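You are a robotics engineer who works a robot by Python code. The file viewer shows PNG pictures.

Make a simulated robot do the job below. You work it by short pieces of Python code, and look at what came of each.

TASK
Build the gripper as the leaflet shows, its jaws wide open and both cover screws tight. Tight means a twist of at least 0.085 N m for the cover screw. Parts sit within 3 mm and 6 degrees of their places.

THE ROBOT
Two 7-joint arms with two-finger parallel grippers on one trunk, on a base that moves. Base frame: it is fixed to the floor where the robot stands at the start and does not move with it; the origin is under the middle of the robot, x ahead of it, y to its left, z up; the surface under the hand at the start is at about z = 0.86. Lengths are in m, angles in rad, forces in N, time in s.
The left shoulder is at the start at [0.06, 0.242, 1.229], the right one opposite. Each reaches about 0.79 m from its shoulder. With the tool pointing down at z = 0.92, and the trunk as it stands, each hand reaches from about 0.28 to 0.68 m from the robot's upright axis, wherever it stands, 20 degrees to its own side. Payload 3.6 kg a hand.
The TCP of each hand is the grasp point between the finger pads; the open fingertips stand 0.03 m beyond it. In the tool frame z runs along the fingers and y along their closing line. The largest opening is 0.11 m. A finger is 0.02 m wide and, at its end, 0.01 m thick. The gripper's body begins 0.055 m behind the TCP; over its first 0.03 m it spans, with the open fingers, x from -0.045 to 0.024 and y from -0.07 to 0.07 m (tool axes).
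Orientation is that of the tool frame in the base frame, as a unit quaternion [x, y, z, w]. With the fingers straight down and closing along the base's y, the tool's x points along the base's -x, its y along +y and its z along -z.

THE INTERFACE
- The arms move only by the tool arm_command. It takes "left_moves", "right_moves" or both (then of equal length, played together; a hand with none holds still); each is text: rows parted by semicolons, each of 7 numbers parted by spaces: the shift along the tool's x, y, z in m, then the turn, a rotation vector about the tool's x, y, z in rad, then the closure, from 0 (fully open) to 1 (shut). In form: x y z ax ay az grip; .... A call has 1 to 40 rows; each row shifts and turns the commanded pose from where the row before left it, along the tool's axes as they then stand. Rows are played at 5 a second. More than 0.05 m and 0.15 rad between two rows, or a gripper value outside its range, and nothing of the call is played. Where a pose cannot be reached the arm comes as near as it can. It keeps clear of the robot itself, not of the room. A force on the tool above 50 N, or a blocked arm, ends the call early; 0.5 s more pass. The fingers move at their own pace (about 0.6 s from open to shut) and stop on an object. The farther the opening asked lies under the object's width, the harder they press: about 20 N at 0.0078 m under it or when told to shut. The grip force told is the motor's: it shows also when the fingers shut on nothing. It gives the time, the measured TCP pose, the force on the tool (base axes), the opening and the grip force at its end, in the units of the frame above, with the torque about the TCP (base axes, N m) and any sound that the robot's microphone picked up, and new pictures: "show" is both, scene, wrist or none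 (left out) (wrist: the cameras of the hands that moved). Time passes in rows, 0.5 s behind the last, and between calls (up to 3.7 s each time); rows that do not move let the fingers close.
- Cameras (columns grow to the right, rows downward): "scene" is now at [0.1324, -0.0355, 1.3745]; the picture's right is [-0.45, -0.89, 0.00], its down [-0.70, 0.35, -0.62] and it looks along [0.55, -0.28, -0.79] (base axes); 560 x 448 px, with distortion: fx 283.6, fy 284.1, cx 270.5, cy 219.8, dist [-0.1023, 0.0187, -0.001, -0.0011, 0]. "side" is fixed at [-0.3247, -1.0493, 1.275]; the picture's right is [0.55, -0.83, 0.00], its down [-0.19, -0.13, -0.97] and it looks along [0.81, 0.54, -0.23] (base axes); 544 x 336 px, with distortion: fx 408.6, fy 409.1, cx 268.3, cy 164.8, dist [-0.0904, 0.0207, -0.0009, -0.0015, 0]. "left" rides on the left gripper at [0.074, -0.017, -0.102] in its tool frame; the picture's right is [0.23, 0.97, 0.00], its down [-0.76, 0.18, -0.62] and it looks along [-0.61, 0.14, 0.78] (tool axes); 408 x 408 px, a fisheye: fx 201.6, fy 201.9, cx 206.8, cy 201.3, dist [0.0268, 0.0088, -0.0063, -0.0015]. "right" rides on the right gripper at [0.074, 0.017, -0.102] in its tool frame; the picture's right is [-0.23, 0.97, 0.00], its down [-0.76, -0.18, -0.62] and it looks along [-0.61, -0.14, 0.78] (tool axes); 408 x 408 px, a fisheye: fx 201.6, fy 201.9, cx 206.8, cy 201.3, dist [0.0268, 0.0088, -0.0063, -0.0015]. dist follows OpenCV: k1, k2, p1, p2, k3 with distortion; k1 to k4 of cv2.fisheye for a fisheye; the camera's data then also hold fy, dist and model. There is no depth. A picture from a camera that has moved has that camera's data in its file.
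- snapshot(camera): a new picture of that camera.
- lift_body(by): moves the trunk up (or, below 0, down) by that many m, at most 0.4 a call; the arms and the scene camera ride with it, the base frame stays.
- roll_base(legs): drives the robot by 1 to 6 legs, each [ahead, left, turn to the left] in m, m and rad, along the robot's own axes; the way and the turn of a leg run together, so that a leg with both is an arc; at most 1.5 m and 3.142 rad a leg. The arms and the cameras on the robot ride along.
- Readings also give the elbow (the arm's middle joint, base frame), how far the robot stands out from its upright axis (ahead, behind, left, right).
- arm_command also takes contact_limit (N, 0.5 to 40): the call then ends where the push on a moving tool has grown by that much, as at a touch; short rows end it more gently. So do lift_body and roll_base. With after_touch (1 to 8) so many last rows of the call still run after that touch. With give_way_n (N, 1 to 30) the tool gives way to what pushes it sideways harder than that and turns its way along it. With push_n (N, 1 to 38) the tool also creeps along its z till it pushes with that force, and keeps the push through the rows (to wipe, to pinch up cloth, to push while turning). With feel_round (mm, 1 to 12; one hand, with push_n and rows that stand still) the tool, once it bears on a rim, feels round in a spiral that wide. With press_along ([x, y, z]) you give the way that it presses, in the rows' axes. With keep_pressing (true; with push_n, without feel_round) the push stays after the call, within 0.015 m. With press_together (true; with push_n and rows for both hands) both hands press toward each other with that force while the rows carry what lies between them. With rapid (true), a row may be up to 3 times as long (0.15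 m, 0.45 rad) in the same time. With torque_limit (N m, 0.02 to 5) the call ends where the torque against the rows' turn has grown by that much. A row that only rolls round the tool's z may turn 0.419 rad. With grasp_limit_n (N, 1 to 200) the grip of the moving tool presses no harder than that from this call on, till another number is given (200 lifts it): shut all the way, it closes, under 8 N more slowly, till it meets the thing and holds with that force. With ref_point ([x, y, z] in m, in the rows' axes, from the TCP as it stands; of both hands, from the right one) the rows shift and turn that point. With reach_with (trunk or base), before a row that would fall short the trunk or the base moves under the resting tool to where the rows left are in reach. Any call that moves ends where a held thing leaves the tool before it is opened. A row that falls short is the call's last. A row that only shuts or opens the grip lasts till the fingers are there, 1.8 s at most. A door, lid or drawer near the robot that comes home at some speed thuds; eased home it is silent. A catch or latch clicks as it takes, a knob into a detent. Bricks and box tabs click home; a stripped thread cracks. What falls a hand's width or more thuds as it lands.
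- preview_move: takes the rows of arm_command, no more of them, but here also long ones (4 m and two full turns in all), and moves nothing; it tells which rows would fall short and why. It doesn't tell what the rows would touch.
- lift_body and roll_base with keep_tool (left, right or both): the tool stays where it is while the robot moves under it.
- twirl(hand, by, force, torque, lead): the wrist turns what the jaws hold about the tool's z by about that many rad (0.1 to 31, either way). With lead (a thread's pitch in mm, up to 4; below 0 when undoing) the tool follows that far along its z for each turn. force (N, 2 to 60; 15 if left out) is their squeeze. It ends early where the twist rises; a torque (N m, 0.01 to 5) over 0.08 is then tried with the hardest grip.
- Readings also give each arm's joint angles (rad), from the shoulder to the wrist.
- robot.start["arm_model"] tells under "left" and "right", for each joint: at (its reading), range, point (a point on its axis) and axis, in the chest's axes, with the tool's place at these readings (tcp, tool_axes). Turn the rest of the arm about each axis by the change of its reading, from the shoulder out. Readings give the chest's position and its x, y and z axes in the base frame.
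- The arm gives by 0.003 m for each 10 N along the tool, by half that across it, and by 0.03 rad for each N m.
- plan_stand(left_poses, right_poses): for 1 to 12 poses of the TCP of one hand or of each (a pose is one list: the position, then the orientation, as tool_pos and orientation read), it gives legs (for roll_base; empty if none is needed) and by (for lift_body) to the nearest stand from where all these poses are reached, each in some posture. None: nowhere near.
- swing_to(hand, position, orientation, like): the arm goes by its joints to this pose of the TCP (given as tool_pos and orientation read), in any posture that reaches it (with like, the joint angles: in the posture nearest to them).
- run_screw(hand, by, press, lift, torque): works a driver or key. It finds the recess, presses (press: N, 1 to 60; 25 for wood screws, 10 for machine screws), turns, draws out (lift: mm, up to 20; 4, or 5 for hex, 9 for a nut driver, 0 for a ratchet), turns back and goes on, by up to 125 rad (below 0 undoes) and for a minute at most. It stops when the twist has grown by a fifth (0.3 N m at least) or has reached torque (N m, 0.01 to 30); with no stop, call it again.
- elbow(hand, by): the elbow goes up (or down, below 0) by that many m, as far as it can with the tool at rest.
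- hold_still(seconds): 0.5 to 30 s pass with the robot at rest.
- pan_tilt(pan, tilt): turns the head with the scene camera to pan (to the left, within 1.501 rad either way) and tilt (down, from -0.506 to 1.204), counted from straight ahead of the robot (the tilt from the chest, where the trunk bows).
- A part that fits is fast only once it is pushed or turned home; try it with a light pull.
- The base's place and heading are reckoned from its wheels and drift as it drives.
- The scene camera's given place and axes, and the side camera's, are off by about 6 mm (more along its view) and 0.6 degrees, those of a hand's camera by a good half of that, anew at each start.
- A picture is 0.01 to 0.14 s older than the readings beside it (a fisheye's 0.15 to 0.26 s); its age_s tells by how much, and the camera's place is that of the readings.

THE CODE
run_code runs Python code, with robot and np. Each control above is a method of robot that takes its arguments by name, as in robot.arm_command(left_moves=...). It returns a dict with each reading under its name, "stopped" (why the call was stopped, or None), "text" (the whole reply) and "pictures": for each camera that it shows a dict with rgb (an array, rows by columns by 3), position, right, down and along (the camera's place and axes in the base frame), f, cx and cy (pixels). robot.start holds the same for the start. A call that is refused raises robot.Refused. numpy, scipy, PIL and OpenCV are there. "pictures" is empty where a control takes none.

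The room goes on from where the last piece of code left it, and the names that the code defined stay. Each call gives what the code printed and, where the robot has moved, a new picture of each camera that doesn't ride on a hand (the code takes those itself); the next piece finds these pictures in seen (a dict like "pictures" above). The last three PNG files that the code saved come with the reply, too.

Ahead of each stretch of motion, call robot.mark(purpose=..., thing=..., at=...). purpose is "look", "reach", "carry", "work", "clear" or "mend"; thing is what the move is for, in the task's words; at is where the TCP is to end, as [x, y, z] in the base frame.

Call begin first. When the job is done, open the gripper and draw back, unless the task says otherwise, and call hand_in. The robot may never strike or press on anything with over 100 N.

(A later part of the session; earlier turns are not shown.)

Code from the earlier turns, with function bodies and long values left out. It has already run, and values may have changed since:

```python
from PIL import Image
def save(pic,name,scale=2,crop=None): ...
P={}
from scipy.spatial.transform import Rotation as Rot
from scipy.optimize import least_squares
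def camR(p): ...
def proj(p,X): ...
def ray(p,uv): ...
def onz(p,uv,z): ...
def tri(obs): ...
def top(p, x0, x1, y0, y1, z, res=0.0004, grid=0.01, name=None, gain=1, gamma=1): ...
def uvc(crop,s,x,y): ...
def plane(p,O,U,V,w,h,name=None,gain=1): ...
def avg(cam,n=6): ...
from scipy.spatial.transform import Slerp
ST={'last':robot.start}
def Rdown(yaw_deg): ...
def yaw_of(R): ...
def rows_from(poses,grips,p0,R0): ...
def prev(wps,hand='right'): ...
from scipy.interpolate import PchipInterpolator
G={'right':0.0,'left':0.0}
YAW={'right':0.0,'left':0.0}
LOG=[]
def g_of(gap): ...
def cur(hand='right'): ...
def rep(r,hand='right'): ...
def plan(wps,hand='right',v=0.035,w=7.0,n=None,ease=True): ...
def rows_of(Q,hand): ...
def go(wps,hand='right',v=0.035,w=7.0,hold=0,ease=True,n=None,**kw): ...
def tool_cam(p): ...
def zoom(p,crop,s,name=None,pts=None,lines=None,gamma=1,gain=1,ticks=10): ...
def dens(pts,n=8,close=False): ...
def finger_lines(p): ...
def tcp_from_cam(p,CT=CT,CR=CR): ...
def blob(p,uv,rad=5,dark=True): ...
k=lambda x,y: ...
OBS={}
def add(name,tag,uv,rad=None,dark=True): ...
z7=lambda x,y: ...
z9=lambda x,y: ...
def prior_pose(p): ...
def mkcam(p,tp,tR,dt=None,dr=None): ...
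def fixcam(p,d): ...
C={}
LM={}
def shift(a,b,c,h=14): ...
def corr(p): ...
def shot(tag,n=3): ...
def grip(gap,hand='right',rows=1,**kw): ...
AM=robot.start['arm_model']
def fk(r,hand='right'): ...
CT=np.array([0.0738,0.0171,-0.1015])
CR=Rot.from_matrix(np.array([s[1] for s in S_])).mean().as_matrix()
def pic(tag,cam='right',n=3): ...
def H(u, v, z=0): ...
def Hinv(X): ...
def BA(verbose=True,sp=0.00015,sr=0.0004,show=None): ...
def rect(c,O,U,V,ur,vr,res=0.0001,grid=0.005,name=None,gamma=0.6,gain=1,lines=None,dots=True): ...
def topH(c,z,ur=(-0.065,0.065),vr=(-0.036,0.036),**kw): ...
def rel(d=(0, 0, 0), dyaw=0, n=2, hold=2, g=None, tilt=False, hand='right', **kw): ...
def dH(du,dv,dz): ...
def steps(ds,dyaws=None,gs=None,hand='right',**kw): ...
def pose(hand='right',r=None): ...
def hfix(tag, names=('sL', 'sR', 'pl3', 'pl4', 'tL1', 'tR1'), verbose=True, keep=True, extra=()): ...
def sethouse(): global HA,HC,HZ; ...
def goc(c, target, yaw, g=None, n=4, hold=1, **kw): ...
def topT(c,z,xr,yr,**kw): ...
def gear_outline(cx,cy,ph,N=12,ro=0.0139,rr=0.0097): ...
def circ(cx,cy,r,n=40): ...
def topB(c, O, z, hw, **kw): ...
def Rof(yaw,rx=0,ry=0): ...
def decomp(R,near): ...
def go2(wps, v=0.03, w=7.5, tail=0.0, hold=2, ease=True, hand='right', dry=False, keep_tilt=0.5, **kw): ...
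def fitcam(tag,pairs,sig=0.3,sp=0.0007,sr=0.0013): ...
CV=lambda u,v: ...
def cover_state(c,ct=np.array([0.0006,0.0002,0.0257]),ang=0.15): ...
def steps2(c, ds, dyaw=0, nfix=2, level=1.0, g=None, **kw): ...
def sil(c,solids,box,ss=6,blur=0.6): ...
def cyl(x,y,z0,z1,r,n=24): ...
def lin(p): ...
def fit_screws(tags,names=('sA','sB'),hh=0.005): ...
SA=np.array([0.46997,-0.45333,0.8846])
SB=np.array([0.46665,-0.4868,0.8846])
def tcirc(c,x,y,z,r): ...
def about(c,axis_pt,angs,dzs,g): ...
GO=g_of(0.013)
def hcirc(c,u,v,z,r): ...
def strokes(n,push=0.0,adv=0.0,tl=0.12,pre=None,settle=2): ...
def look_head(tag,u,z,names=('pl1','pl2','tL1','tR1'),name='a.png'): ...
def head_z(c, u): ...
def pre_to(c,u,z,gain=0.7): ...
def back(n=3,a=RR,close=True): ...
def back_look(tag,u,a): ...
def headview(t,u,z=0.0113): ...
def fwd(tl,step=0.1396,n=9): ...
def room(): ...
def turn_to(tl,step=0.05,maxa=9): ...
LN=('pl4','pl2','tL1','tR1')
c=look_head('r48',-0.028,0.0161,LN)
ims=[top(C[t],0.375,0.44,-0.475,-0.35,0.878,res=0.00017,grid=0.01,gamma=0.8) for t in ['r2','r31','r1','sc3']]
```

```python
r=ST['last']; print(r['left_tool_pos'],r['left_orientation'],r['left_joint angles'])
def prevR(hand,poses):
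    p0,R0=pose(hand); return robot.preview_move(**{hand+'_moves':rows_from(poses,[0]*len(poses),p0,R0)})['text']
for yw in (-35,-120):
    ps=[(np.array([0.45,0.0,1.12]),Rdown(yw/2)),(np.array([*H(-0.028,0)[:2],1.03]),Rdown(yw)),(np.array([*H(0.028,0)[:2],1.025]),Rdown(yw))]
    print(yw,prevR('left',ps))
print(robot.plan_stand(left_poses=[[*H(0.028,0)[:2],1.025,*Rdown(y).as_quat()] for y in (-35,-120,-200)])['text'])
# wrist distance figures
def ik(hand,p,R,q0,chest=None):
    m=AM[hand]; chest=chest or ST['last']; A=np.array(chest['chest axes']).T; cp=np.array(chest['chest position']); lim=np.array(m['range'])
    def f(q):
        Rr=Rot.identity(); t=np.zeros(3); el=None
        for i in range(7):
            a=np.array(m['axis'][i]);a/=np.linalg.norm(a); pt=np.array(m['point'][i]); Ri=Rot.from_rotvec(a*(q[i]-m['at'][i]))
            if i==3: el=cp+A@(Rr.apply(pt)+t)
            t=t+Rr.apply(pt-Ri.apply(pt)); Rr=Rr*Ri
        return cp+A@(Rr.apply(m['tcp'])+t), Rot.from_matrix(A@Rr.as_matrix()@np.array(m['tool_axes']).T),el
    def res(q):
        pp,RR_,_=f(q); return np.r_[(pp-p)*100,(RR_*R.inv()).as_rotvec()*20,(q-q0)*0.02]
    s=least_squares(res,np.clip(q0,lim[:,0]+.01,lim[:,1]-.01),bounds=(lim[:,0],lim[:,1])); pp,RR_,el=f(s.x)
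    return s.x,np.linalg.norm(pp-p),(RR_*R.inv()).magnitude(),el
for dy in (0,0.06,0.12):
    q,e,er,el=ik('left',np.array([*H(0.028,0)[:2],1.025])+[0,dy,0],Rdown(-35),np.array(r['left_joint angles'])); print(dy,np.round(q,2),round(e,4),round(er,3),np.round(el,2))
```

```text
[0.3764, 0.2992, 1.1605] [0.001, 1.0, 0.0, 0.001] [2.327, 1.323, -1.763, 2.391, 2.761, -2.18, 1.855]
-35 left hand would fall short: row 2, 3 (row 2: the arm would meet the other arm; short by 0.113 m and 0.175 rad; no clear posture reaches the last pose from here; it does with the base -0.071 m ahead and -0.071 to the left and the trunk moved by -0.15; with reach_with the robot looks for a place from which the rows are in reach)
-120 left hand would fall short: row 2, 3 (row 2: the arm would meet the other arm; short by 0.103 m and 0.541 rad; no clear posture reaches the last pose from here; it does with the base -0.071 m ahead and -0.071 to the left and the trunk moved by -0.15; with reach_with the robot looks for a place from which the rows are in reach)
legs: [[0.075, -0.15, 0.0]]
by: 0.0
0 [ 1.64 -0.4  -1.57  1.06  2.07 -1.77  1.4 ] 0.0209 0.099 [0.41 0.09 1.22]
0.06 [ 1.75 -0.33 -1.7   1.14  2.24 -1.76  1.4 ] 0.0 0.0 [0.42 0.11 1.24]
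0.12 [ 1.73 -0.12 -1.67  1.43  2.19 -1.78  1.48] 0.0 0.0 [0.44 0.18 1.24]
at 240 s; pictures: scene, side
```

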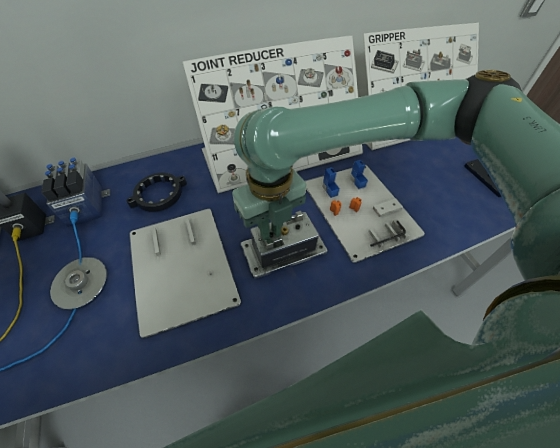

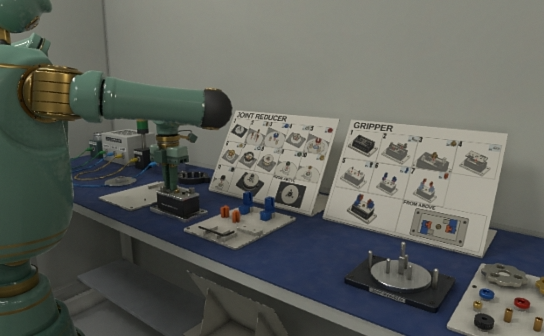

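```python
KT=np.array([0.398,-0.3605,0.8775]); KC=np.array([0.3903,-0.452,0.8775])
kl=(KT-KC)/np.linalg.norm(KT-KC); ks=np.cross(kl,[0,0,1.]); print(kl,ks)
KG=KC+kl*0.045; yk=np.degrees(np.arctan2(-kl[1],-kl[0])); print(KG,yk)
RL_pick=Rdown(yk); pL_pick=KG+[0,0,0.023]
def handover(center,tilt=45):
    Rt=Rot.from_rotvec(ks*np.radians(-tilt)); RL=Rt*RL_pick; l=Rt.apply(kl)
    pL=center-RL.apply([0,0,0.023]); corner=center-l*0.045
    RR_=Rot.from_matrix(np.c_[ks,np.cross(l,ks),l]); pR=corner-l*0.008
    return pL,RL,pR,RR_,l
pL,RL,pR,RRh,l=handover(np.array([0.44,-0.33,1.03])); print(pL,pR,l,RL.apply([0,0,1]))
Lp=[[*pL_pick,*RL_pick.as_quat()],[*pL,*RL.as_quat()]]
Rp=[[*pR,*RRh.as_quat()]]+[[*H(u,0)[:2],1.025,*Rdown(y).as_quat()] for u in (-0.028,0.028) for y in (175,)]+[[*H(-0.04,-0.02)[:2],0.99,*Rdown(y).as_quat()] for y in (0,175)]+[[0.6,-0.47,0.94,*Rdown(175).as_quat()]]
print(robot.plan_stand(left_poses=Lp,right_poses=Rp)['text'])
r=ST['last']
for dy in (0.2,0.25,0.3):
    sh=np.array([0,dy,0])
    q,e,er,el=ik('left',pL_pick+sh,RL_pick,np.array([1.7,0,-1.7,1.5,2.2,-1.7,0.5])); print(dy,'Lpick',np.round(q,2),round(e,4),np.round(el,2))
    q,e,er,el=ik('left',pL+sh,RL,q); print('   Lhand',np.round(q,2),round(e,4),np.round(el,2))
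    q,e,er,el=ik('right',pR+sh,RRh,np.array(r['right_joint angles'])); print('   Rhand',np.round(q,2),round(e,4),np.round(el,2))
    q,e,er,el=ik('right',np.array([*H(-0.028,0)[:2],1.025])+sh,Rdown(175),np.array(r['right_joint angles'])); print('   Rscrew',np.round(q,2),round(e,4),np.round(el,2))
```

```text
[0.0838566  0.99647783 0.        ] [ 0.99647783 -0.0838566   0.        ]
[ 0.39407355 -0.4071585   0.8775    ] -94.81027838257174
[ 0.4413638  -0.31379383  1.04626346] [ 0.43685733 -0.36734466  1.06747666] [ 0.05929557  0.70461623 -0.70710678] [-0.05929557 -0.70461623 -0.70710678]
legs: [[0.0, -0.225, 0.0]]
by: -0.1
0.2 Lpick [ 1.19 -0.4  -1.57  1.21  1.69 -1.9   0.56] 0.006 [0.38 0.09 1.1 ]
   Lhand [ 1.    0.16 -1.01  1.93  1.65 -1.62  0.27] 0.0 [0.39 0.27 1.04]
   Rhand [ 1.39  1.27 -1.35  2.3   2.17 -1.05 -1.9 ] 0.0 [ 0.25 -0.53  1.2 ]
   Rscrew [ 1.72  0.15 -1.66  1.69  2.16 -1.79 -0.96] 0.0 [ 0.45 -0.26  1.24]
0.25 Lpick [ 1.5  -0.31 -1.86  1.41  1.89 -1.57  0.57] 0.0 [0.42 0.12 1.17]
   Lhand [ 1.33  0.45 -1.35  2.04  1.73 -1.16  0.17] 0.0 [0.41 0.35 1.13]
   Rhand [ 1.36  1.11 -1.31  2.33  2.   -1.06 -1.67] 0.0 [ 0.29 -0.51  1.18]
   Rscrew [ 1.71 -0.01 -1.65  1.53  2.17 -1.8  -0.96] 0.0 [ 0.45 -0.21  1.24]
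0.3 Lpick [ 1.51 -0.15 -1.86  1.62  1.84 -1.57  0.63] 0.0 [0.43 0.17 1.17]
   Lhand [ 1.32  0.62 -1.33  2.13  1.81 -1.14  0.07] 0.0 [0.39 0.4  1.14]
   Rhand [ 1.34  0.92 -1.28  2.32  1.84 -1.1  -1.44] 0.0 [ 0.33 -0.47  1.16]
   Rscrew [ 1.7  -0.18 -1.63  1.33  2.18 -1.83 -0.98] 0.0 [ 0.44 -0.16  1.23]
at 240 s; pictures: scene, side
```

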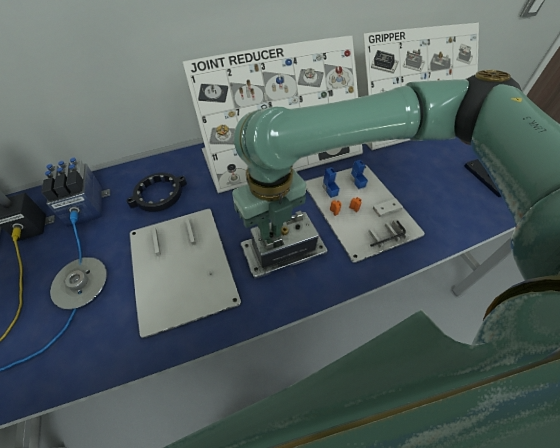

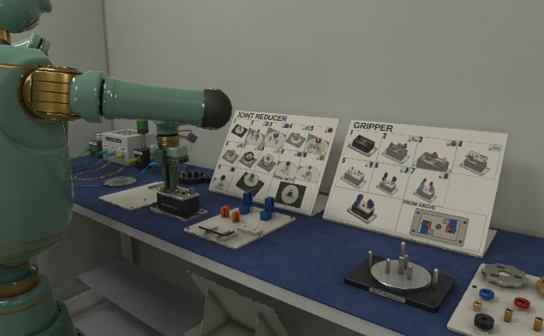

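```python
p0,_=cur()
robot.mark(purpose='clear',thing='cover screw',at=[p0[0],p0[1],1.0])
steps([(0,0,0.004),(0,0,0.008),(0,0,0.013),(0,0,0.013),(0,0,0.007)],gs=[GO,GO,GO,g_of(0.02),g_of(0.028)])
robot.mark(purpose='reach',thing='hex key',at=[0.376,0.02,1.16])
r=rep(robot.roll_base(legs=[[0,-0.28,0]])); print(r['robot x, y, heading'],r['left_tool_pos'])
```

```text
t=241.7 pos [ 484.  -172.8 1000.2] yaw 182.12 tilt [-0.05  0.15] F [0.0, -0.6, -0.1] T [0.06, 0.01, -0.03] gap 28.3 gf 0.0 stopped None
   > right joints allow a turn about the tool's z of: [4.712, -2.269]
   moved [-1.71e+00  3.00e-02  4.49e+01] asked [ 0.  0. 45.] H [-27.89  -1.2   85.16] yawH -172.44
t=243.7 pos [ 482.4 -465.4  999.9] yaw 181.64 tilt [-0.06  0.34] F [0.7, -1.2, -0.3] T [0.02, -0.02, 0.0] gap 28.3 gf 0.1 stopped None
[0.0793, -0.2868, -0.009] [0.3785, 0.0077, 1.1601]
at 244 s; pictures: scene, side
```

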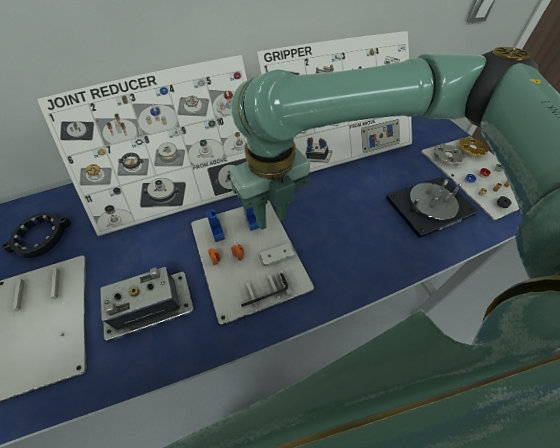

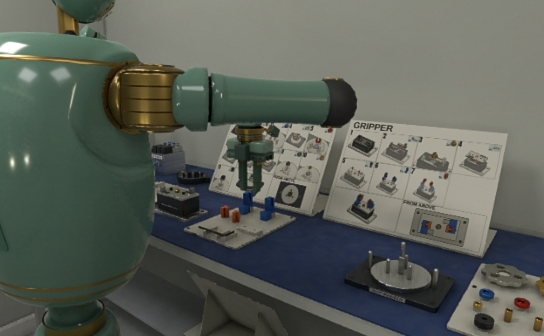

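```python
c=shot('r50'); 
im=zoom(c,(0,0,408,290),3.3,'a.png',gamma=0.8,pts=[proj(c,LM[n]) for n in ('tR1','tR2','pl1','pl2','pl3','pl4','tL1')]+[proj(c,np.array([*S_[:2],0.8722])) for S_ in (SA,SB)],ticks=20)
```

```text
at 244 s; pictures: a.png
```

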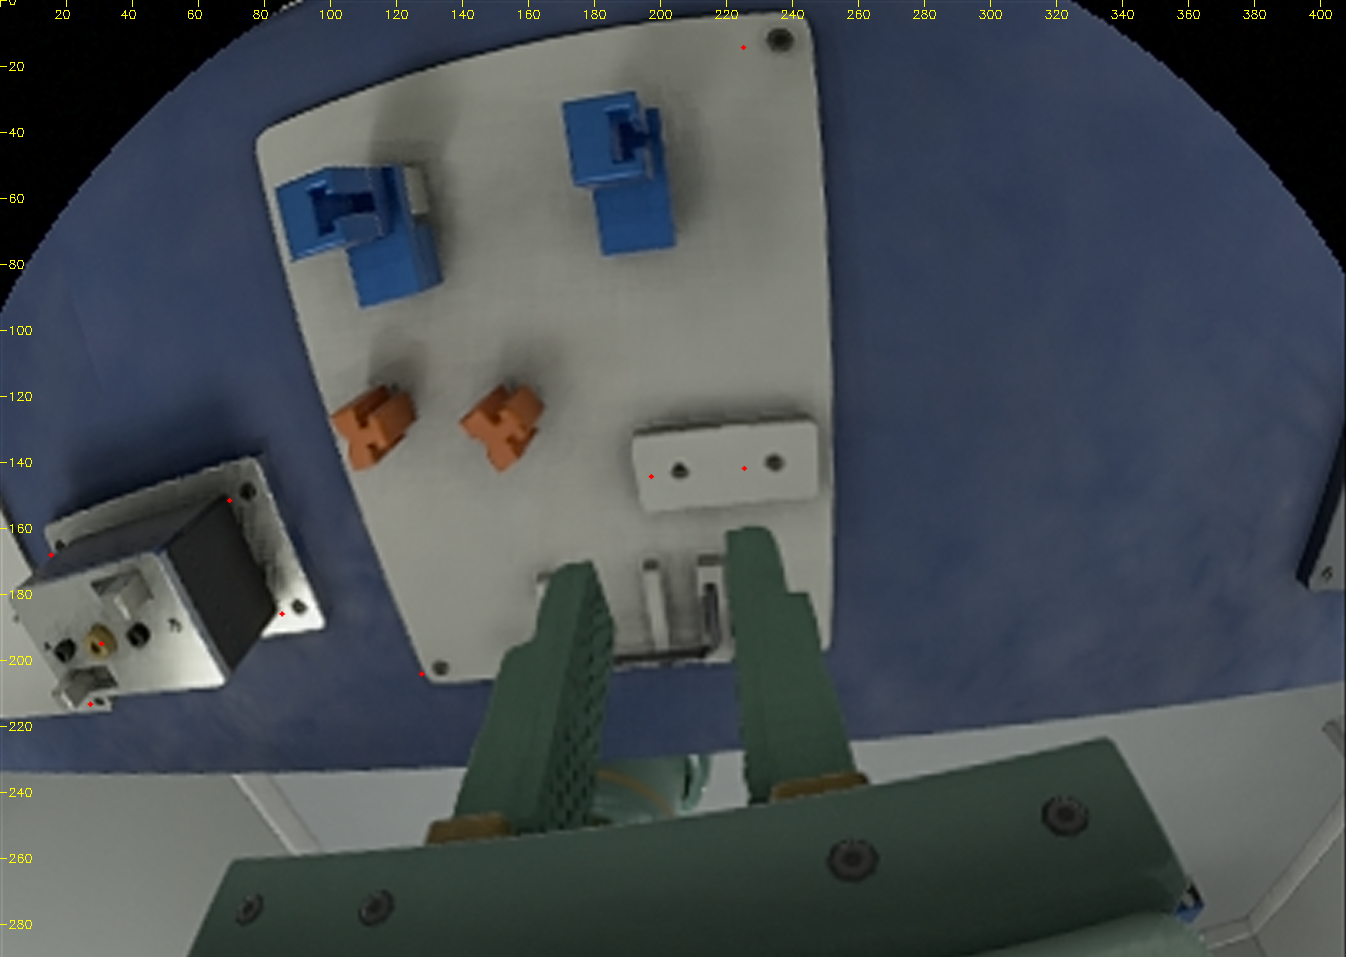

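```python
c=C['r50']
LM['hA']=np.array([*SA[:2],0.8722]); LM['hB']=np.array([*SB[:2],0.8722])
ob={n:blob(c,uv,r_) for n,uv,r_ in [('tR1',(133.3,202.3),3.8),('tR2',(236.2,11.8),5.5),('pl1',(90.4,183.8),3.6),('pl2',(75,148.8),3.8),('hA',(205.9,142.5),4.3),('hB',(234.6,140.1),4.3)]}
ob['pl4']=np.array([18.2,165.2]); ob['tL1']=np.array([30,212.7])
sg=dict(tR1=.3,tR2=1.0,pl1=.3,pl2=.4,hA=.5,hB=.5,pl4=.6,tL1=.6)
sc=pic('sc4','scene'); scc=fixcam(sc,np.r_[C['sc3']['position']-P['sc3']['position'],(Rot.from_matrix(camR(C['sc3']).T)*Rot.from_matrix(camR(P['sc3']).T).inv()).as_rotvec()])
PIV=np.array([0.48,-0.3,0])
def T_(X,x): return PIV+Rot.from_euler('z',x[2]).apply(np.array(X)-PIV)+[x[0],x[1],0]
tp,tR=prior_pose(P['r50'])
def res(x):
    cc_=mkcam(P['r50'],tp+x[3:6],Rot.from_rotvec(x[6:9])*tR)
    return np.r_[x[3:6]/0.0006,x[6:9]/0.001,np.concatenate([(proj(cc_,T_(LM[n],x))-uv)/sg[n] for n,uv in ob.items()])]
s=least_squares(res,np.zeros(9),x_scale=0.001,loss='soft_l1'); x=s.x; print(x[:2]*1000,np.degrees(x[2]),np.round(x[3:6]*1000,2),np.round(res(x)[6:].reshape(-1,2),1).tolist())
for n,r_ in [('tR1',3.2),('pl1',2.8),('tL1',3),('pl3',2.8),('tR2',2.5)]:
    uv=proj(scc,T_(LM[n],x)); print(n,np.round(blob(sc,uv,r_)-uv,2))
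```

```text
[  0.78881777 -10.95226446] -0.16046528860151915 [ 0.   -0.    0.32] [[0.1, 0.6], [-0.1, 0.7], [-0.1, 0.5], [-0.1, -0.3], [0.7, -1.0], [-0.1, -0.2], [-0.2, 0.9], [-0.9, -1.3]]
tR1 [-5.52  2.66]
pl1 [ 1.64 -1.18]
tL1 [ 2.76 -0.13]
pl3 [ 0.93 -1.5 ]
tR2 [-1.51 -2.51]
at 244 s; pictures: none, as the robot has not moved
```

```python
def move_world(x,skip):
    global SA,SB,KT,KC
    Rz=Rot.from_euler('z',x[2])
    for D in (P,C):
        done=set()
        for t,q in D.items():
            if t in skip or id(q) in done: continue
            done.add(id(q)); q['position']=T_(q['position'],x)
            for k_ in ('right','down','along'): q[k_]=Rz.apply(q[k_])
            if 'tp' in q: q['tp']=T_(q['tp'],x); q['tR']=Rz*q['tR']
    for n in LM: LM[n]=T_(LM[n],x)
    SA,SB,KT,KC=[T_(v,x) for v in (SA,SB,KT,KC)]; sethouse()
for t in list(C): C[t]=dict(C[t])
move_world(x,{'r50','sc4'})
C['r50']=mkcam(P['r50'],tp+x[3:6],Rot.from_rotvec(x[6:9])*tR)
for n in ('tR1','tR2','pl1','pl2'): OBS[n]['r50']=ob[n]
zoom(sc,(60,180,340,400),4.5,'a.png',pts=[proj(scc,LM[n]) for n in ('tR1','tR2','pl1','pl2','pl3','pl4','tL1','hA','hB')]+[proj(scc,KT),proj(scc,KC)],ticks=20);
kl=(KT-KC)/np.linalg.norm(KT-KC); ks=np.cross(kl,[0,0,1.]); KG=KC+kl*0.045; yk=np.degrees(np.arctan2(-kl[1],-kl[0])); print(KG,yk)
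RL_pick=Rdown(yk); pL_pick=KG+[0,0,0.023]
pL,RL,pR,RRh,l=handover(np.array([0.45,-0.37,1.02]))
def path(hand,wps,g,N=None,v=0.035,w=0.13,hold=0):
    # wps: list of (p,R); g: closure per waypoint
    p0,R0=pose(hand); Ps=np.array([p0]+[a for a,b in wps]); Rs=Rot.concatenate([R0]+[b for a,b in wps]); gs=np.r_[G[hand],g]
    ang=np.array([(Rs[i].inv()*Rs[i+1]).magnitude() for i in range(len(wps))])
    cst=np.maximum(np.maximum(np.linalg.norm(np.diff(Ps,axis=0),axis=1)/v,ang/w),0.3); s_=np.r_[0,np.cumsum(cst)]
    N=N or int(np.ceil(s_[-1]*1.22))+1
    tt=np.linspace(0,1,401); vel=np.clip(np.minimum(tt,1-tt)/0.18,0.2,1); u=np.r_[0,np.cumsum((vel[1:]+vel[:-1])/2)]; t=np.interp(np.linspace(0,1,N+1),tt,u/u[-1])[1:]*s_[-1]; t=np.minimum(t,s_[-1])
    pp=PchipInterpolator(s_,Ps,axis=0)(t); rr=Slerp(s_,Rs)(t); gg=np.interp(t,s_,gs)
    poses=[(pp[i],rr[i]) for i in range(N)]; poses+=[poses[-1]]*hold; gg=list(gg)+[gg[-1]]*hold
    return rows_from(poses,gg,p0,R0),N
pRw=pR-l*0.10+np.array([0,-0.06,-0.04])
tl_,N=path('left',[(np.array([0.41,-0.22,1.08]),Rdown(-55)),(pL_pick+[0.003,0.02,0.085],Rdown(-90)),(pL_pick+[0,0,0.025],RL_pick)],[g_of(0.08),g_of(0.04),g_of(0.026)],hold=3)
tr_,_=path('right',[(pRw+[0,-0.04,0],RRh),(pRw+[0,-0.041,0],RRh)],[g_of(0.026)]*2,N=N,hold=3)
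print(N,pRw); print(robot.preview_move(left_moves=tl_,right_moves=tr_)['text'])
```

```text
housing [ 0.48362774 -0.21162974] 0.9150340036811658 -5.599051129039037 0.05581822166115114
[ 0.39456259 -0.41786969  0.8775    ] -94.97074367117327
20 [ 0.44062589 -0.53778045  1.08818734]
every row is in reach
at 244 s; pictures: scene, side, a.png
```

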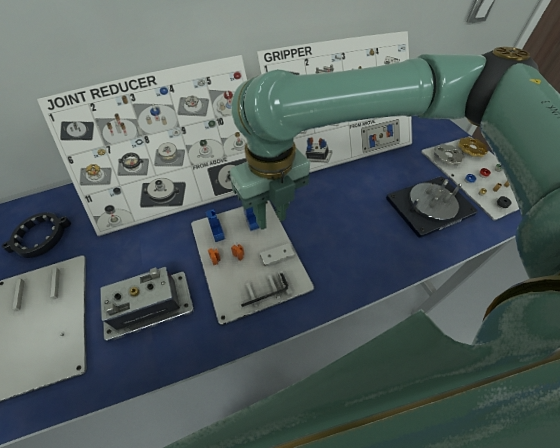

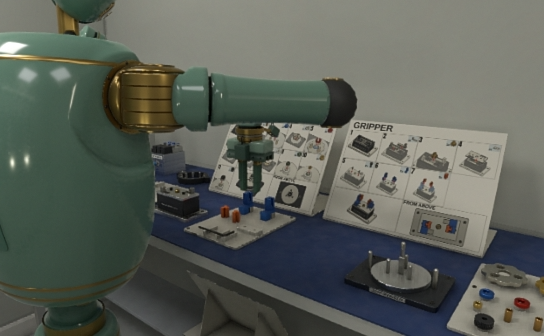

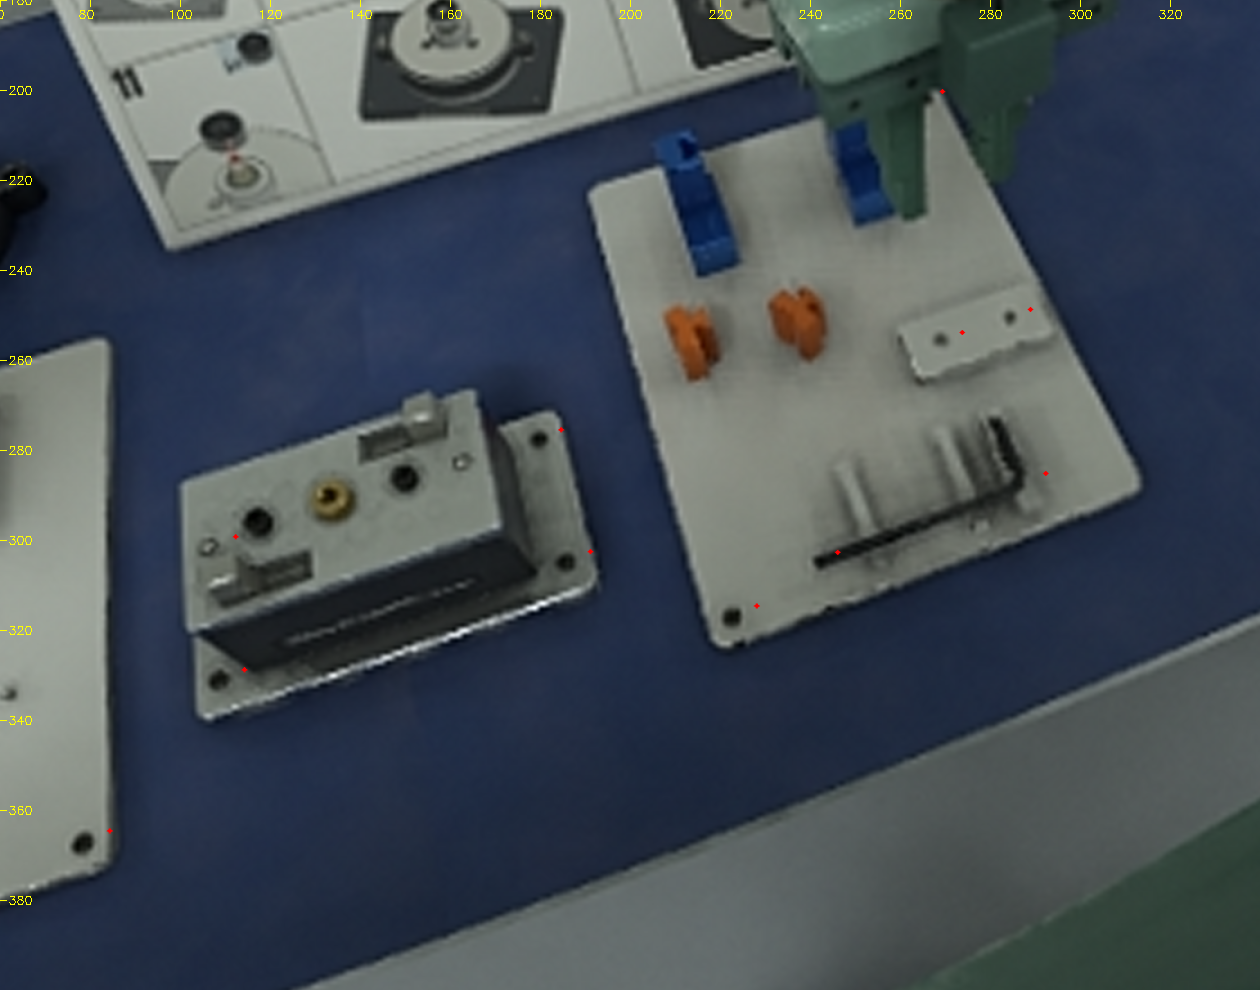

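```python
print('scene now',sc['position'],'before (moved map)',P['sc3']['position'])
print('right read',P['r50']['tp'],'cam-derived',tcp_from_cam(P['r50'],CT,CR)[0], yaw_of(P['r50']['tR']),yaw_of(tcp_from_cam(P['r50'],CT,CR)[1]))
r=ST['last']; print(r['chest position'],r['chest axes'],LOG[-2]['chest position'],LOG[-2]['chest axes'],LOG[-2]['robot x, y, heading'])
print('fk',fk(r),fk(r,'left'),r['right_tool_pos'],r['left_tool_pos'],LOG[-2]['left_tool_pos'],LOG[-2]['right_tool_pos'])
pl=robot.snapshot(camera='left')['pictures']['left']; print(pl['position'], robot.snapshot(camera='side')['pictures']['side']['position'], robot.snapshot(camera='scene')['pictures']['scene']['position'])
```

```text
scene now [ 0.2075 -0.3251  1.3744] before (moved map) [ 0.21023037 -0.04579349  1.3745    ]
right read [ 0.4818 -0.4654  0.9996] cam-derived [ 0.48303836 -0.46537065  1.00023104] -178.39580854138072 -178.32674190093542
[0.1165, -0.2874, 1.2311] [[0.9938, -0.0115, -0.1109], [0.0118, 0.9999, 0.0022], [0.1109, -0.0035, 0.9938]] [0.1156, 0.0008, 1.2304] [[0.9938, -0.0024, -0.1109], [0.0024, 1.0, 0.0], [0.1109, -0.0002, 0.9938]] [0.0782, -0.0013, -0.004]
fk [ 0.48282638 -0.46345384  1.00053228] [0.379367   0.00995966 1.16130536] [0.4818, -0.4654, 0.9996] [0.3785, 0.0077, 1.1601] [0.3763, 0.2992, 1.1605] [0.4841, -0.1723, 1.0001]
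[ 0.3038 -0.0099  1.2627] [-0.3247 -1.0493  1.275 ] [ 0.2075 -0.3251  1.3744]
at 244 s; pictures: none, as the robot has not moved
```

```python
xi=np.r_[-Rot.from_euler('z',-x[2]).apply([x[0],x[1],0])[:2],-x[2]]
move_world(xi,{'r50','sc4'})
for n in ('tR1','tR2','pl1','pl2'): OBS[n].pop('r50')
rep(robot.hold_still(seconds=0.5))
c=shot('r51')
zoom(c,(0,0,408,290),3.3,'a.png',gamma=0.8,pts=[proj(c,LM[n]) for n in ('tR1','tR2','pl1','pl2','pl3','pl4','tL1','hA','hB')],ticks=20);
```

```text
housing [ 0.48256075 -0.20066991] 0.915034003681166 -5.438585840437526 0.05581822166115115
t=244.2 pos [ 482.5 -463.2 1000.5] yaw 181.65 tilt [-0.15  0.2 ] F [-0.6, 0.0, -0.4] T [0.0, -0.01, 0.01] gap 28.3 gf 0.1 stopped None
at 244 s; pictures: scene, side, a.png
```

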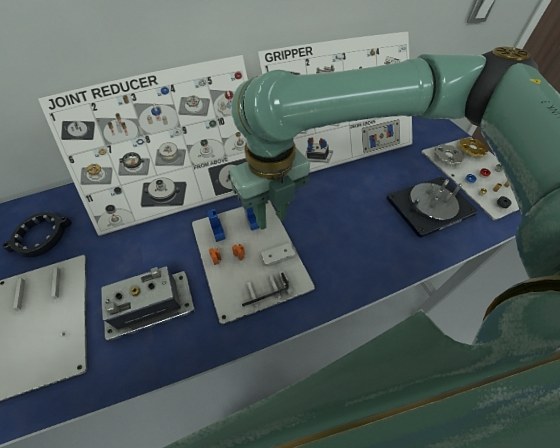

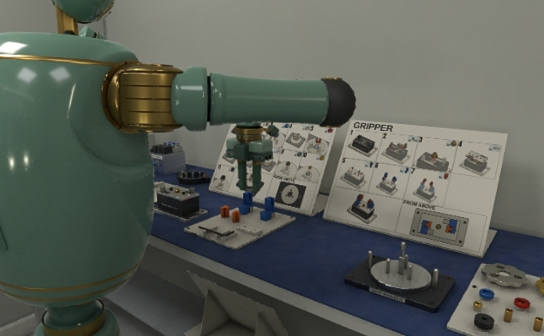

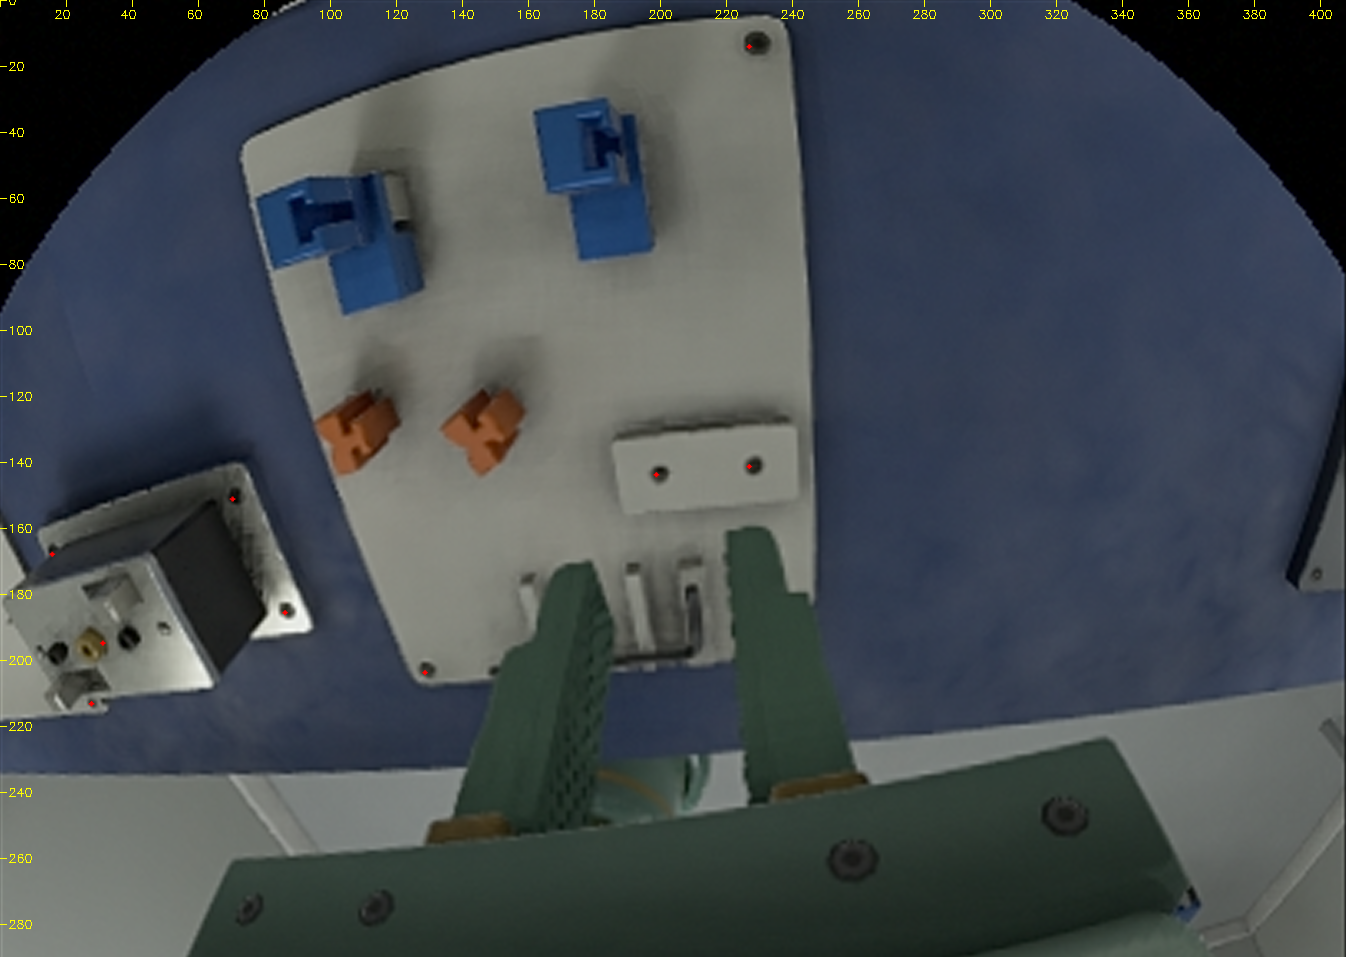

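```python
c=hfix('r51',('tR1','pl1','pl2'),keep=True); OBS['tR2']['r51']=blob(c,(229.3,12.8),5.5)
kl=(KT-KC)/np.linalg.norm(KT-KC); ks=np.cross(kl,[0,0,1.]); KG=KC+kl*0.045; yk=np.degrees(np.arctan2(-kl[1],-kl[0])); print(KG,yk)
RL_pick=Rdown(yk); pL_pick=KG+[0,0,0.023]
pL,RL,pR,RRh,l=handover(np.array([0.45,-0.37,1.02]))
pRw=pR-l*0.10+np.array([0,-0.09,-0.04])
tl_,N=path('left',[(np.array([0.41,-0.22,1.08]),Rdown(-55)),(pL_pick+[0.003,0.02,0.085],Rdown(-90)),(pL_pick+[0,0,0.025],RL_pick)],[g_of(0.08),g_of(0.04),g_of(0.026)],hold=3)
tr_,_=path('right',[(pRw,RRh),(pRw+[0,-0.001,0],RRh)],[g_of(0.026)]*2,N=N,hold=3)
robot.mark(purpose='reach',thing='hex key',at=list(pL_pick))
r=robot.arm_command(left_moves=tl_,right_moves=tr_); G['left']=G['right']=g_of(0.026); YAW['left']=yk
rep(r,'left'); rep(r,'right')
pl=pic('l1','left'); c=shot('r52')
zoom(pl,(100,60,320,260),5,'a.png',gamma=0.8,lines=finger_lines(pl)+[(proj(pl,dens([KT,KC,KC+ks*0.032])),(0,255,255))]);
save(c,'b.png',2.5)
```

```text
r51 fix [0.02 0.16 0.08] [ 0.01  0.02 -0.02] TCP H [261.23  24.84  85.59] yawH -172.93 [('tR1', [-0.4, 0.1]), ('pl1', [-0.4, 0.7]), ('pl2', [1.8, -0.8])]
[ 0.39407355 -0.4071585   0.8775    ] -94.81027838257174
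t=248.7 pos [ 393.8 -406.6  926.4] yaw -94.62 tilt [ 0.08 -0.08] F [0.1, -0.9, 0.1] T [0.03, 0.0, 0.01] gap 26.1 gf 0.0 stopped None
   > left joints allow a turn about the tool's z of: [3.84, -2.618]
   > right joints allow a turn about the tool's z of: [5.236, -0.698]
t=248.7 pos [ 439.7 -567.9 1087.4] yaw 175.25 tilt [ 3.47 40.37] F [0.6, 0.1, 0.4] T [0.0, 0.0, 0.04] gap 26.3 gf 0.0 stopped None
   > left joints allow a turn about the tool's z of: [3.84, -2.618]
   > right joints allow a turn about the tool's z of: [5.236, -0.698]
at 249 s; pictures: scene, side, a.png, b.png
```

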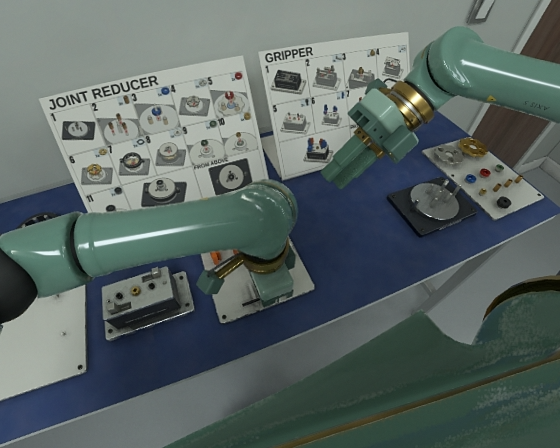

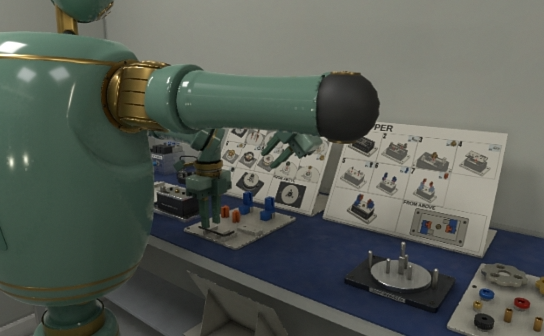

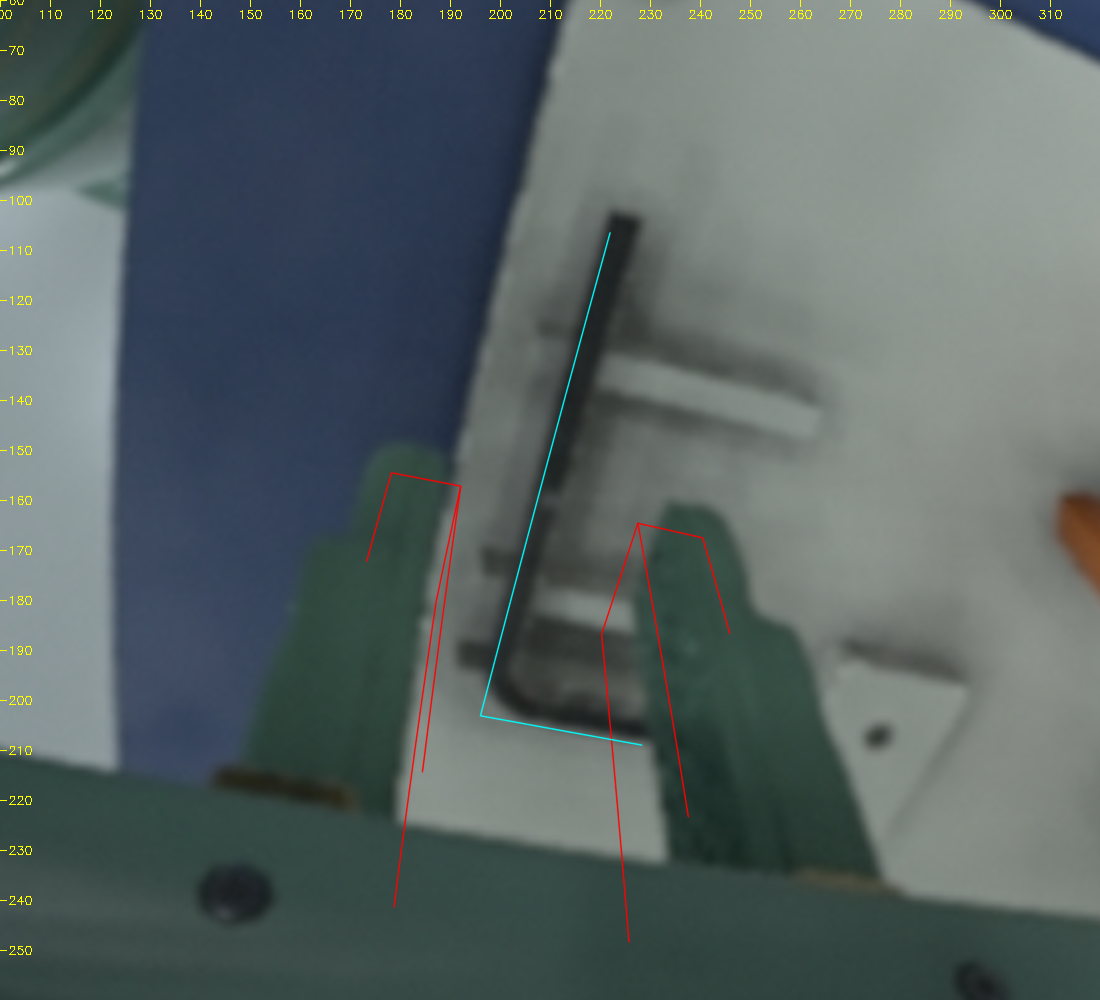

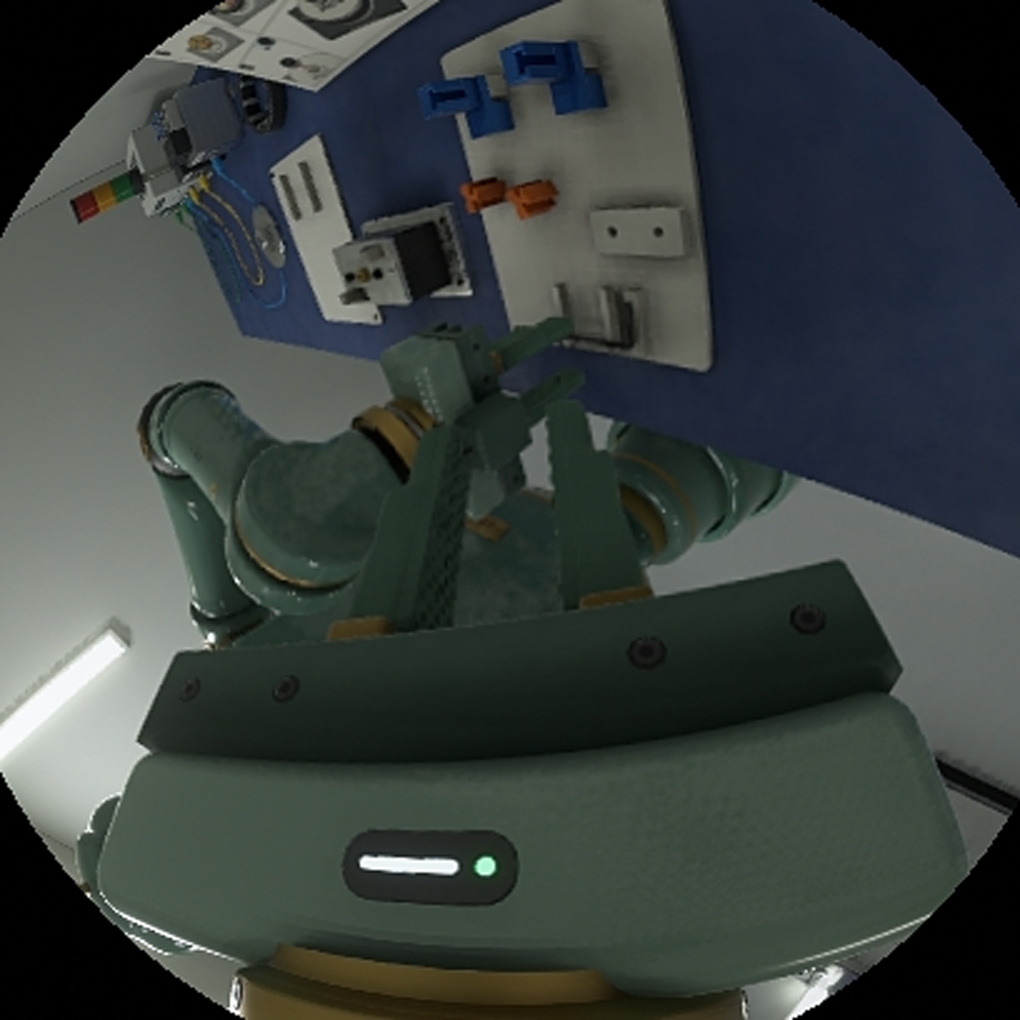

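```python
robot.mark(purpose='reach',thing='hex key',at=pL_pick.tolist())
p0,R0=pose('left')
ps=[(p0+(pL_pick-p0)*f,RL_pick) for f in (0.3,0.6,0.82,0.95,1,1)]
r=robot.arm_command(left_moves=rows_from(ps,[G['left']]*6,p0,R0),contact_limit=6); rep(r,'left')
pl=pic('l2','left'); zoom(pl,(100,150,330,380),3.5,'l2.png',gamma=0.8)
```

```text
t=250.3 pos [ 395.2 -406.5  898. ] yaw -94.78 tilt [0.01 0.16] F [-0.2, 0.0, -0.2] T [0.04, 0.01, 0.06] gap 26.1 gf 0.0 stopped None
   > left joints allow a turn about the tool's z of: [3.665, -2.443]
at 250 s; pictures: scene, side, l2.png
```

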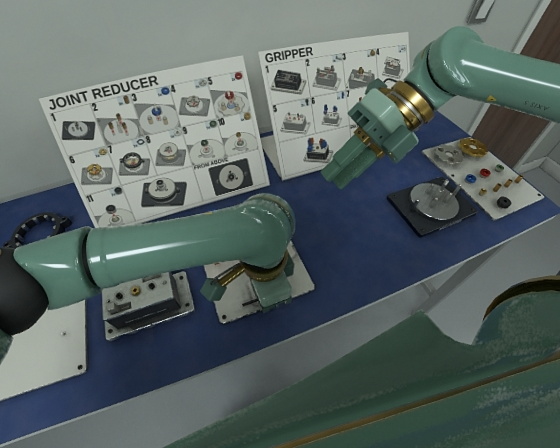

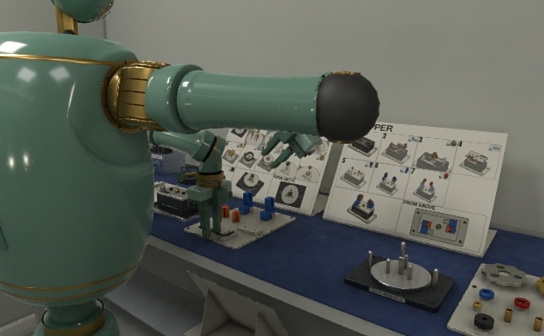

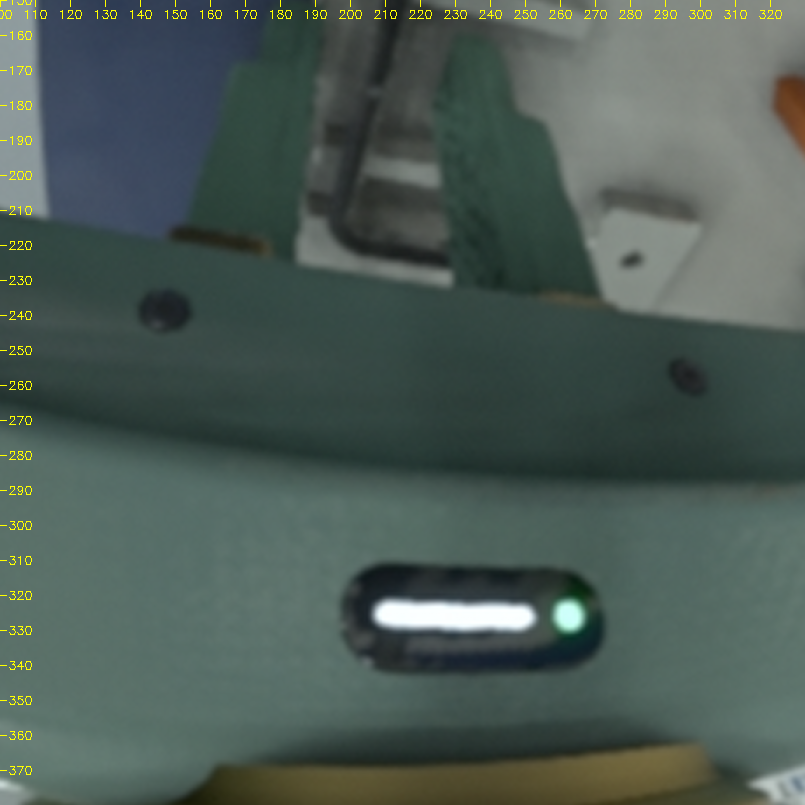

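```python
r=robot.arm_command(left_moves='0 0 0 0 0 0 0.9; 0 0 0 0 0 0 1; 0 0 0 0 0 0 1'); G['left']=1.0; rep(r,'left')
pl=pic('l3','left'); zoom(pl,(130,110,290,270),5,'l3.png',gamma=0.8)
```

```text
t=251.5 pos [ 395.  -406.4  898.4] yaw -94.78 tilt [0.01 0.16] F [0.7, 1.0, 0.5] T [0.01, 0.01, -0.01] gap 5.2 gf 20.2 stopped None
   > left joints allow a turn about the tool's z of: [3.665, -2.443]
at 252 s; pictures: scene, side, l3.png
```

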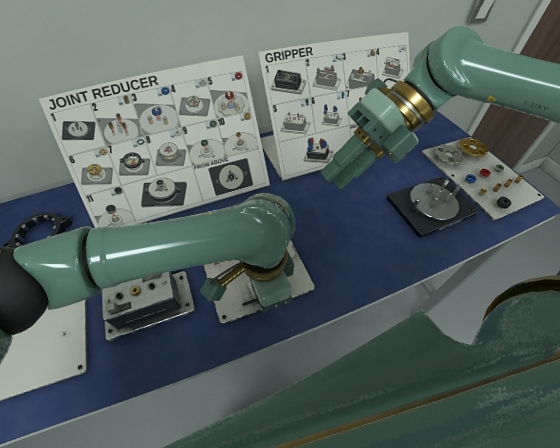

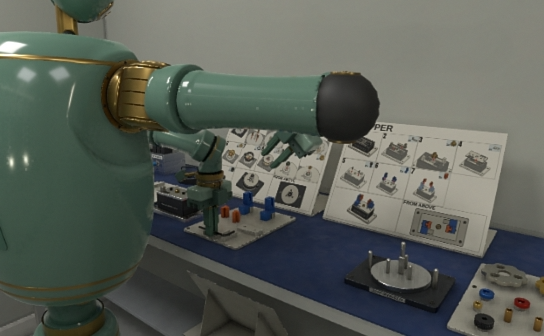

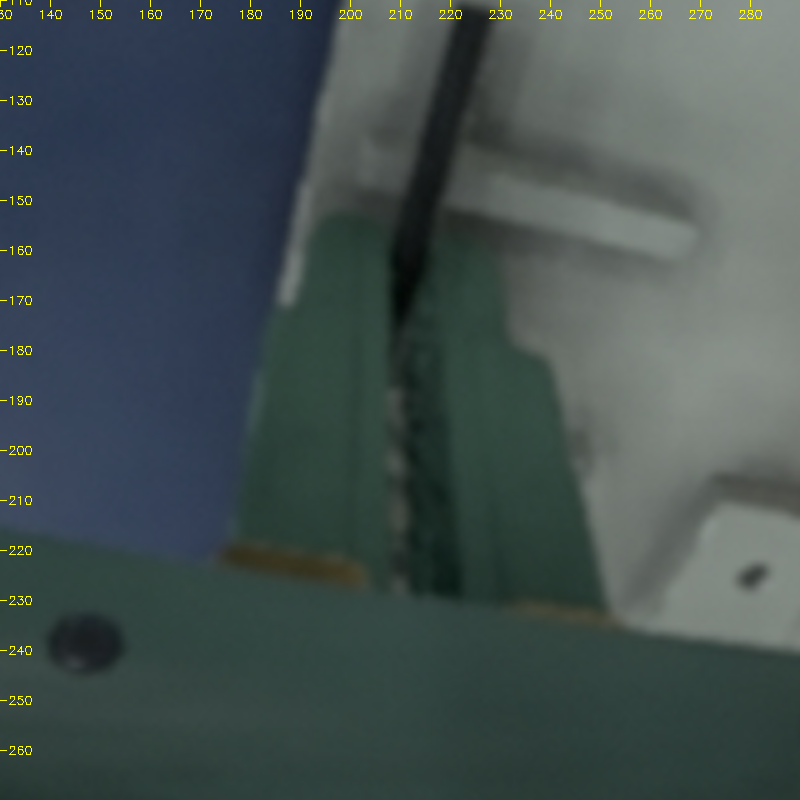

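```python
PICKL=pose('left')
robot.mark(purpose='carry',thing='hex key',at=pL.tolist())
p0,R0=pose('left')
txt,N=path('left',[(p0+[0,0,0.035],R0),(pL,RL)],[1,1],v=0.03,w=0.11,hold=3)
print(N, robot.preview_move(left_moves=txt)['text'])
r=robot.arm_command(left_moves=txt); rep(r,'left')
c=shot('k1'); zoom(c,(0,0,408,408),2.2,'k1.png',gamma=0.8,ticks=50)
```

```text
12 every row is in reach
t=255.4 pos [ 451.2 -354.4 1036.8] yaw -95.12 tilt [ -3.66 -40.35] F [-0.3, 0.2, 0.0] T [-0.01, -0.02, 0.0] gap 5.2 gf 20.0 stopped None
   > left joints allow a turn about the tool's z of: [3.142, -2.793]
at 255 s; pictures: scene, side, k1.png
```

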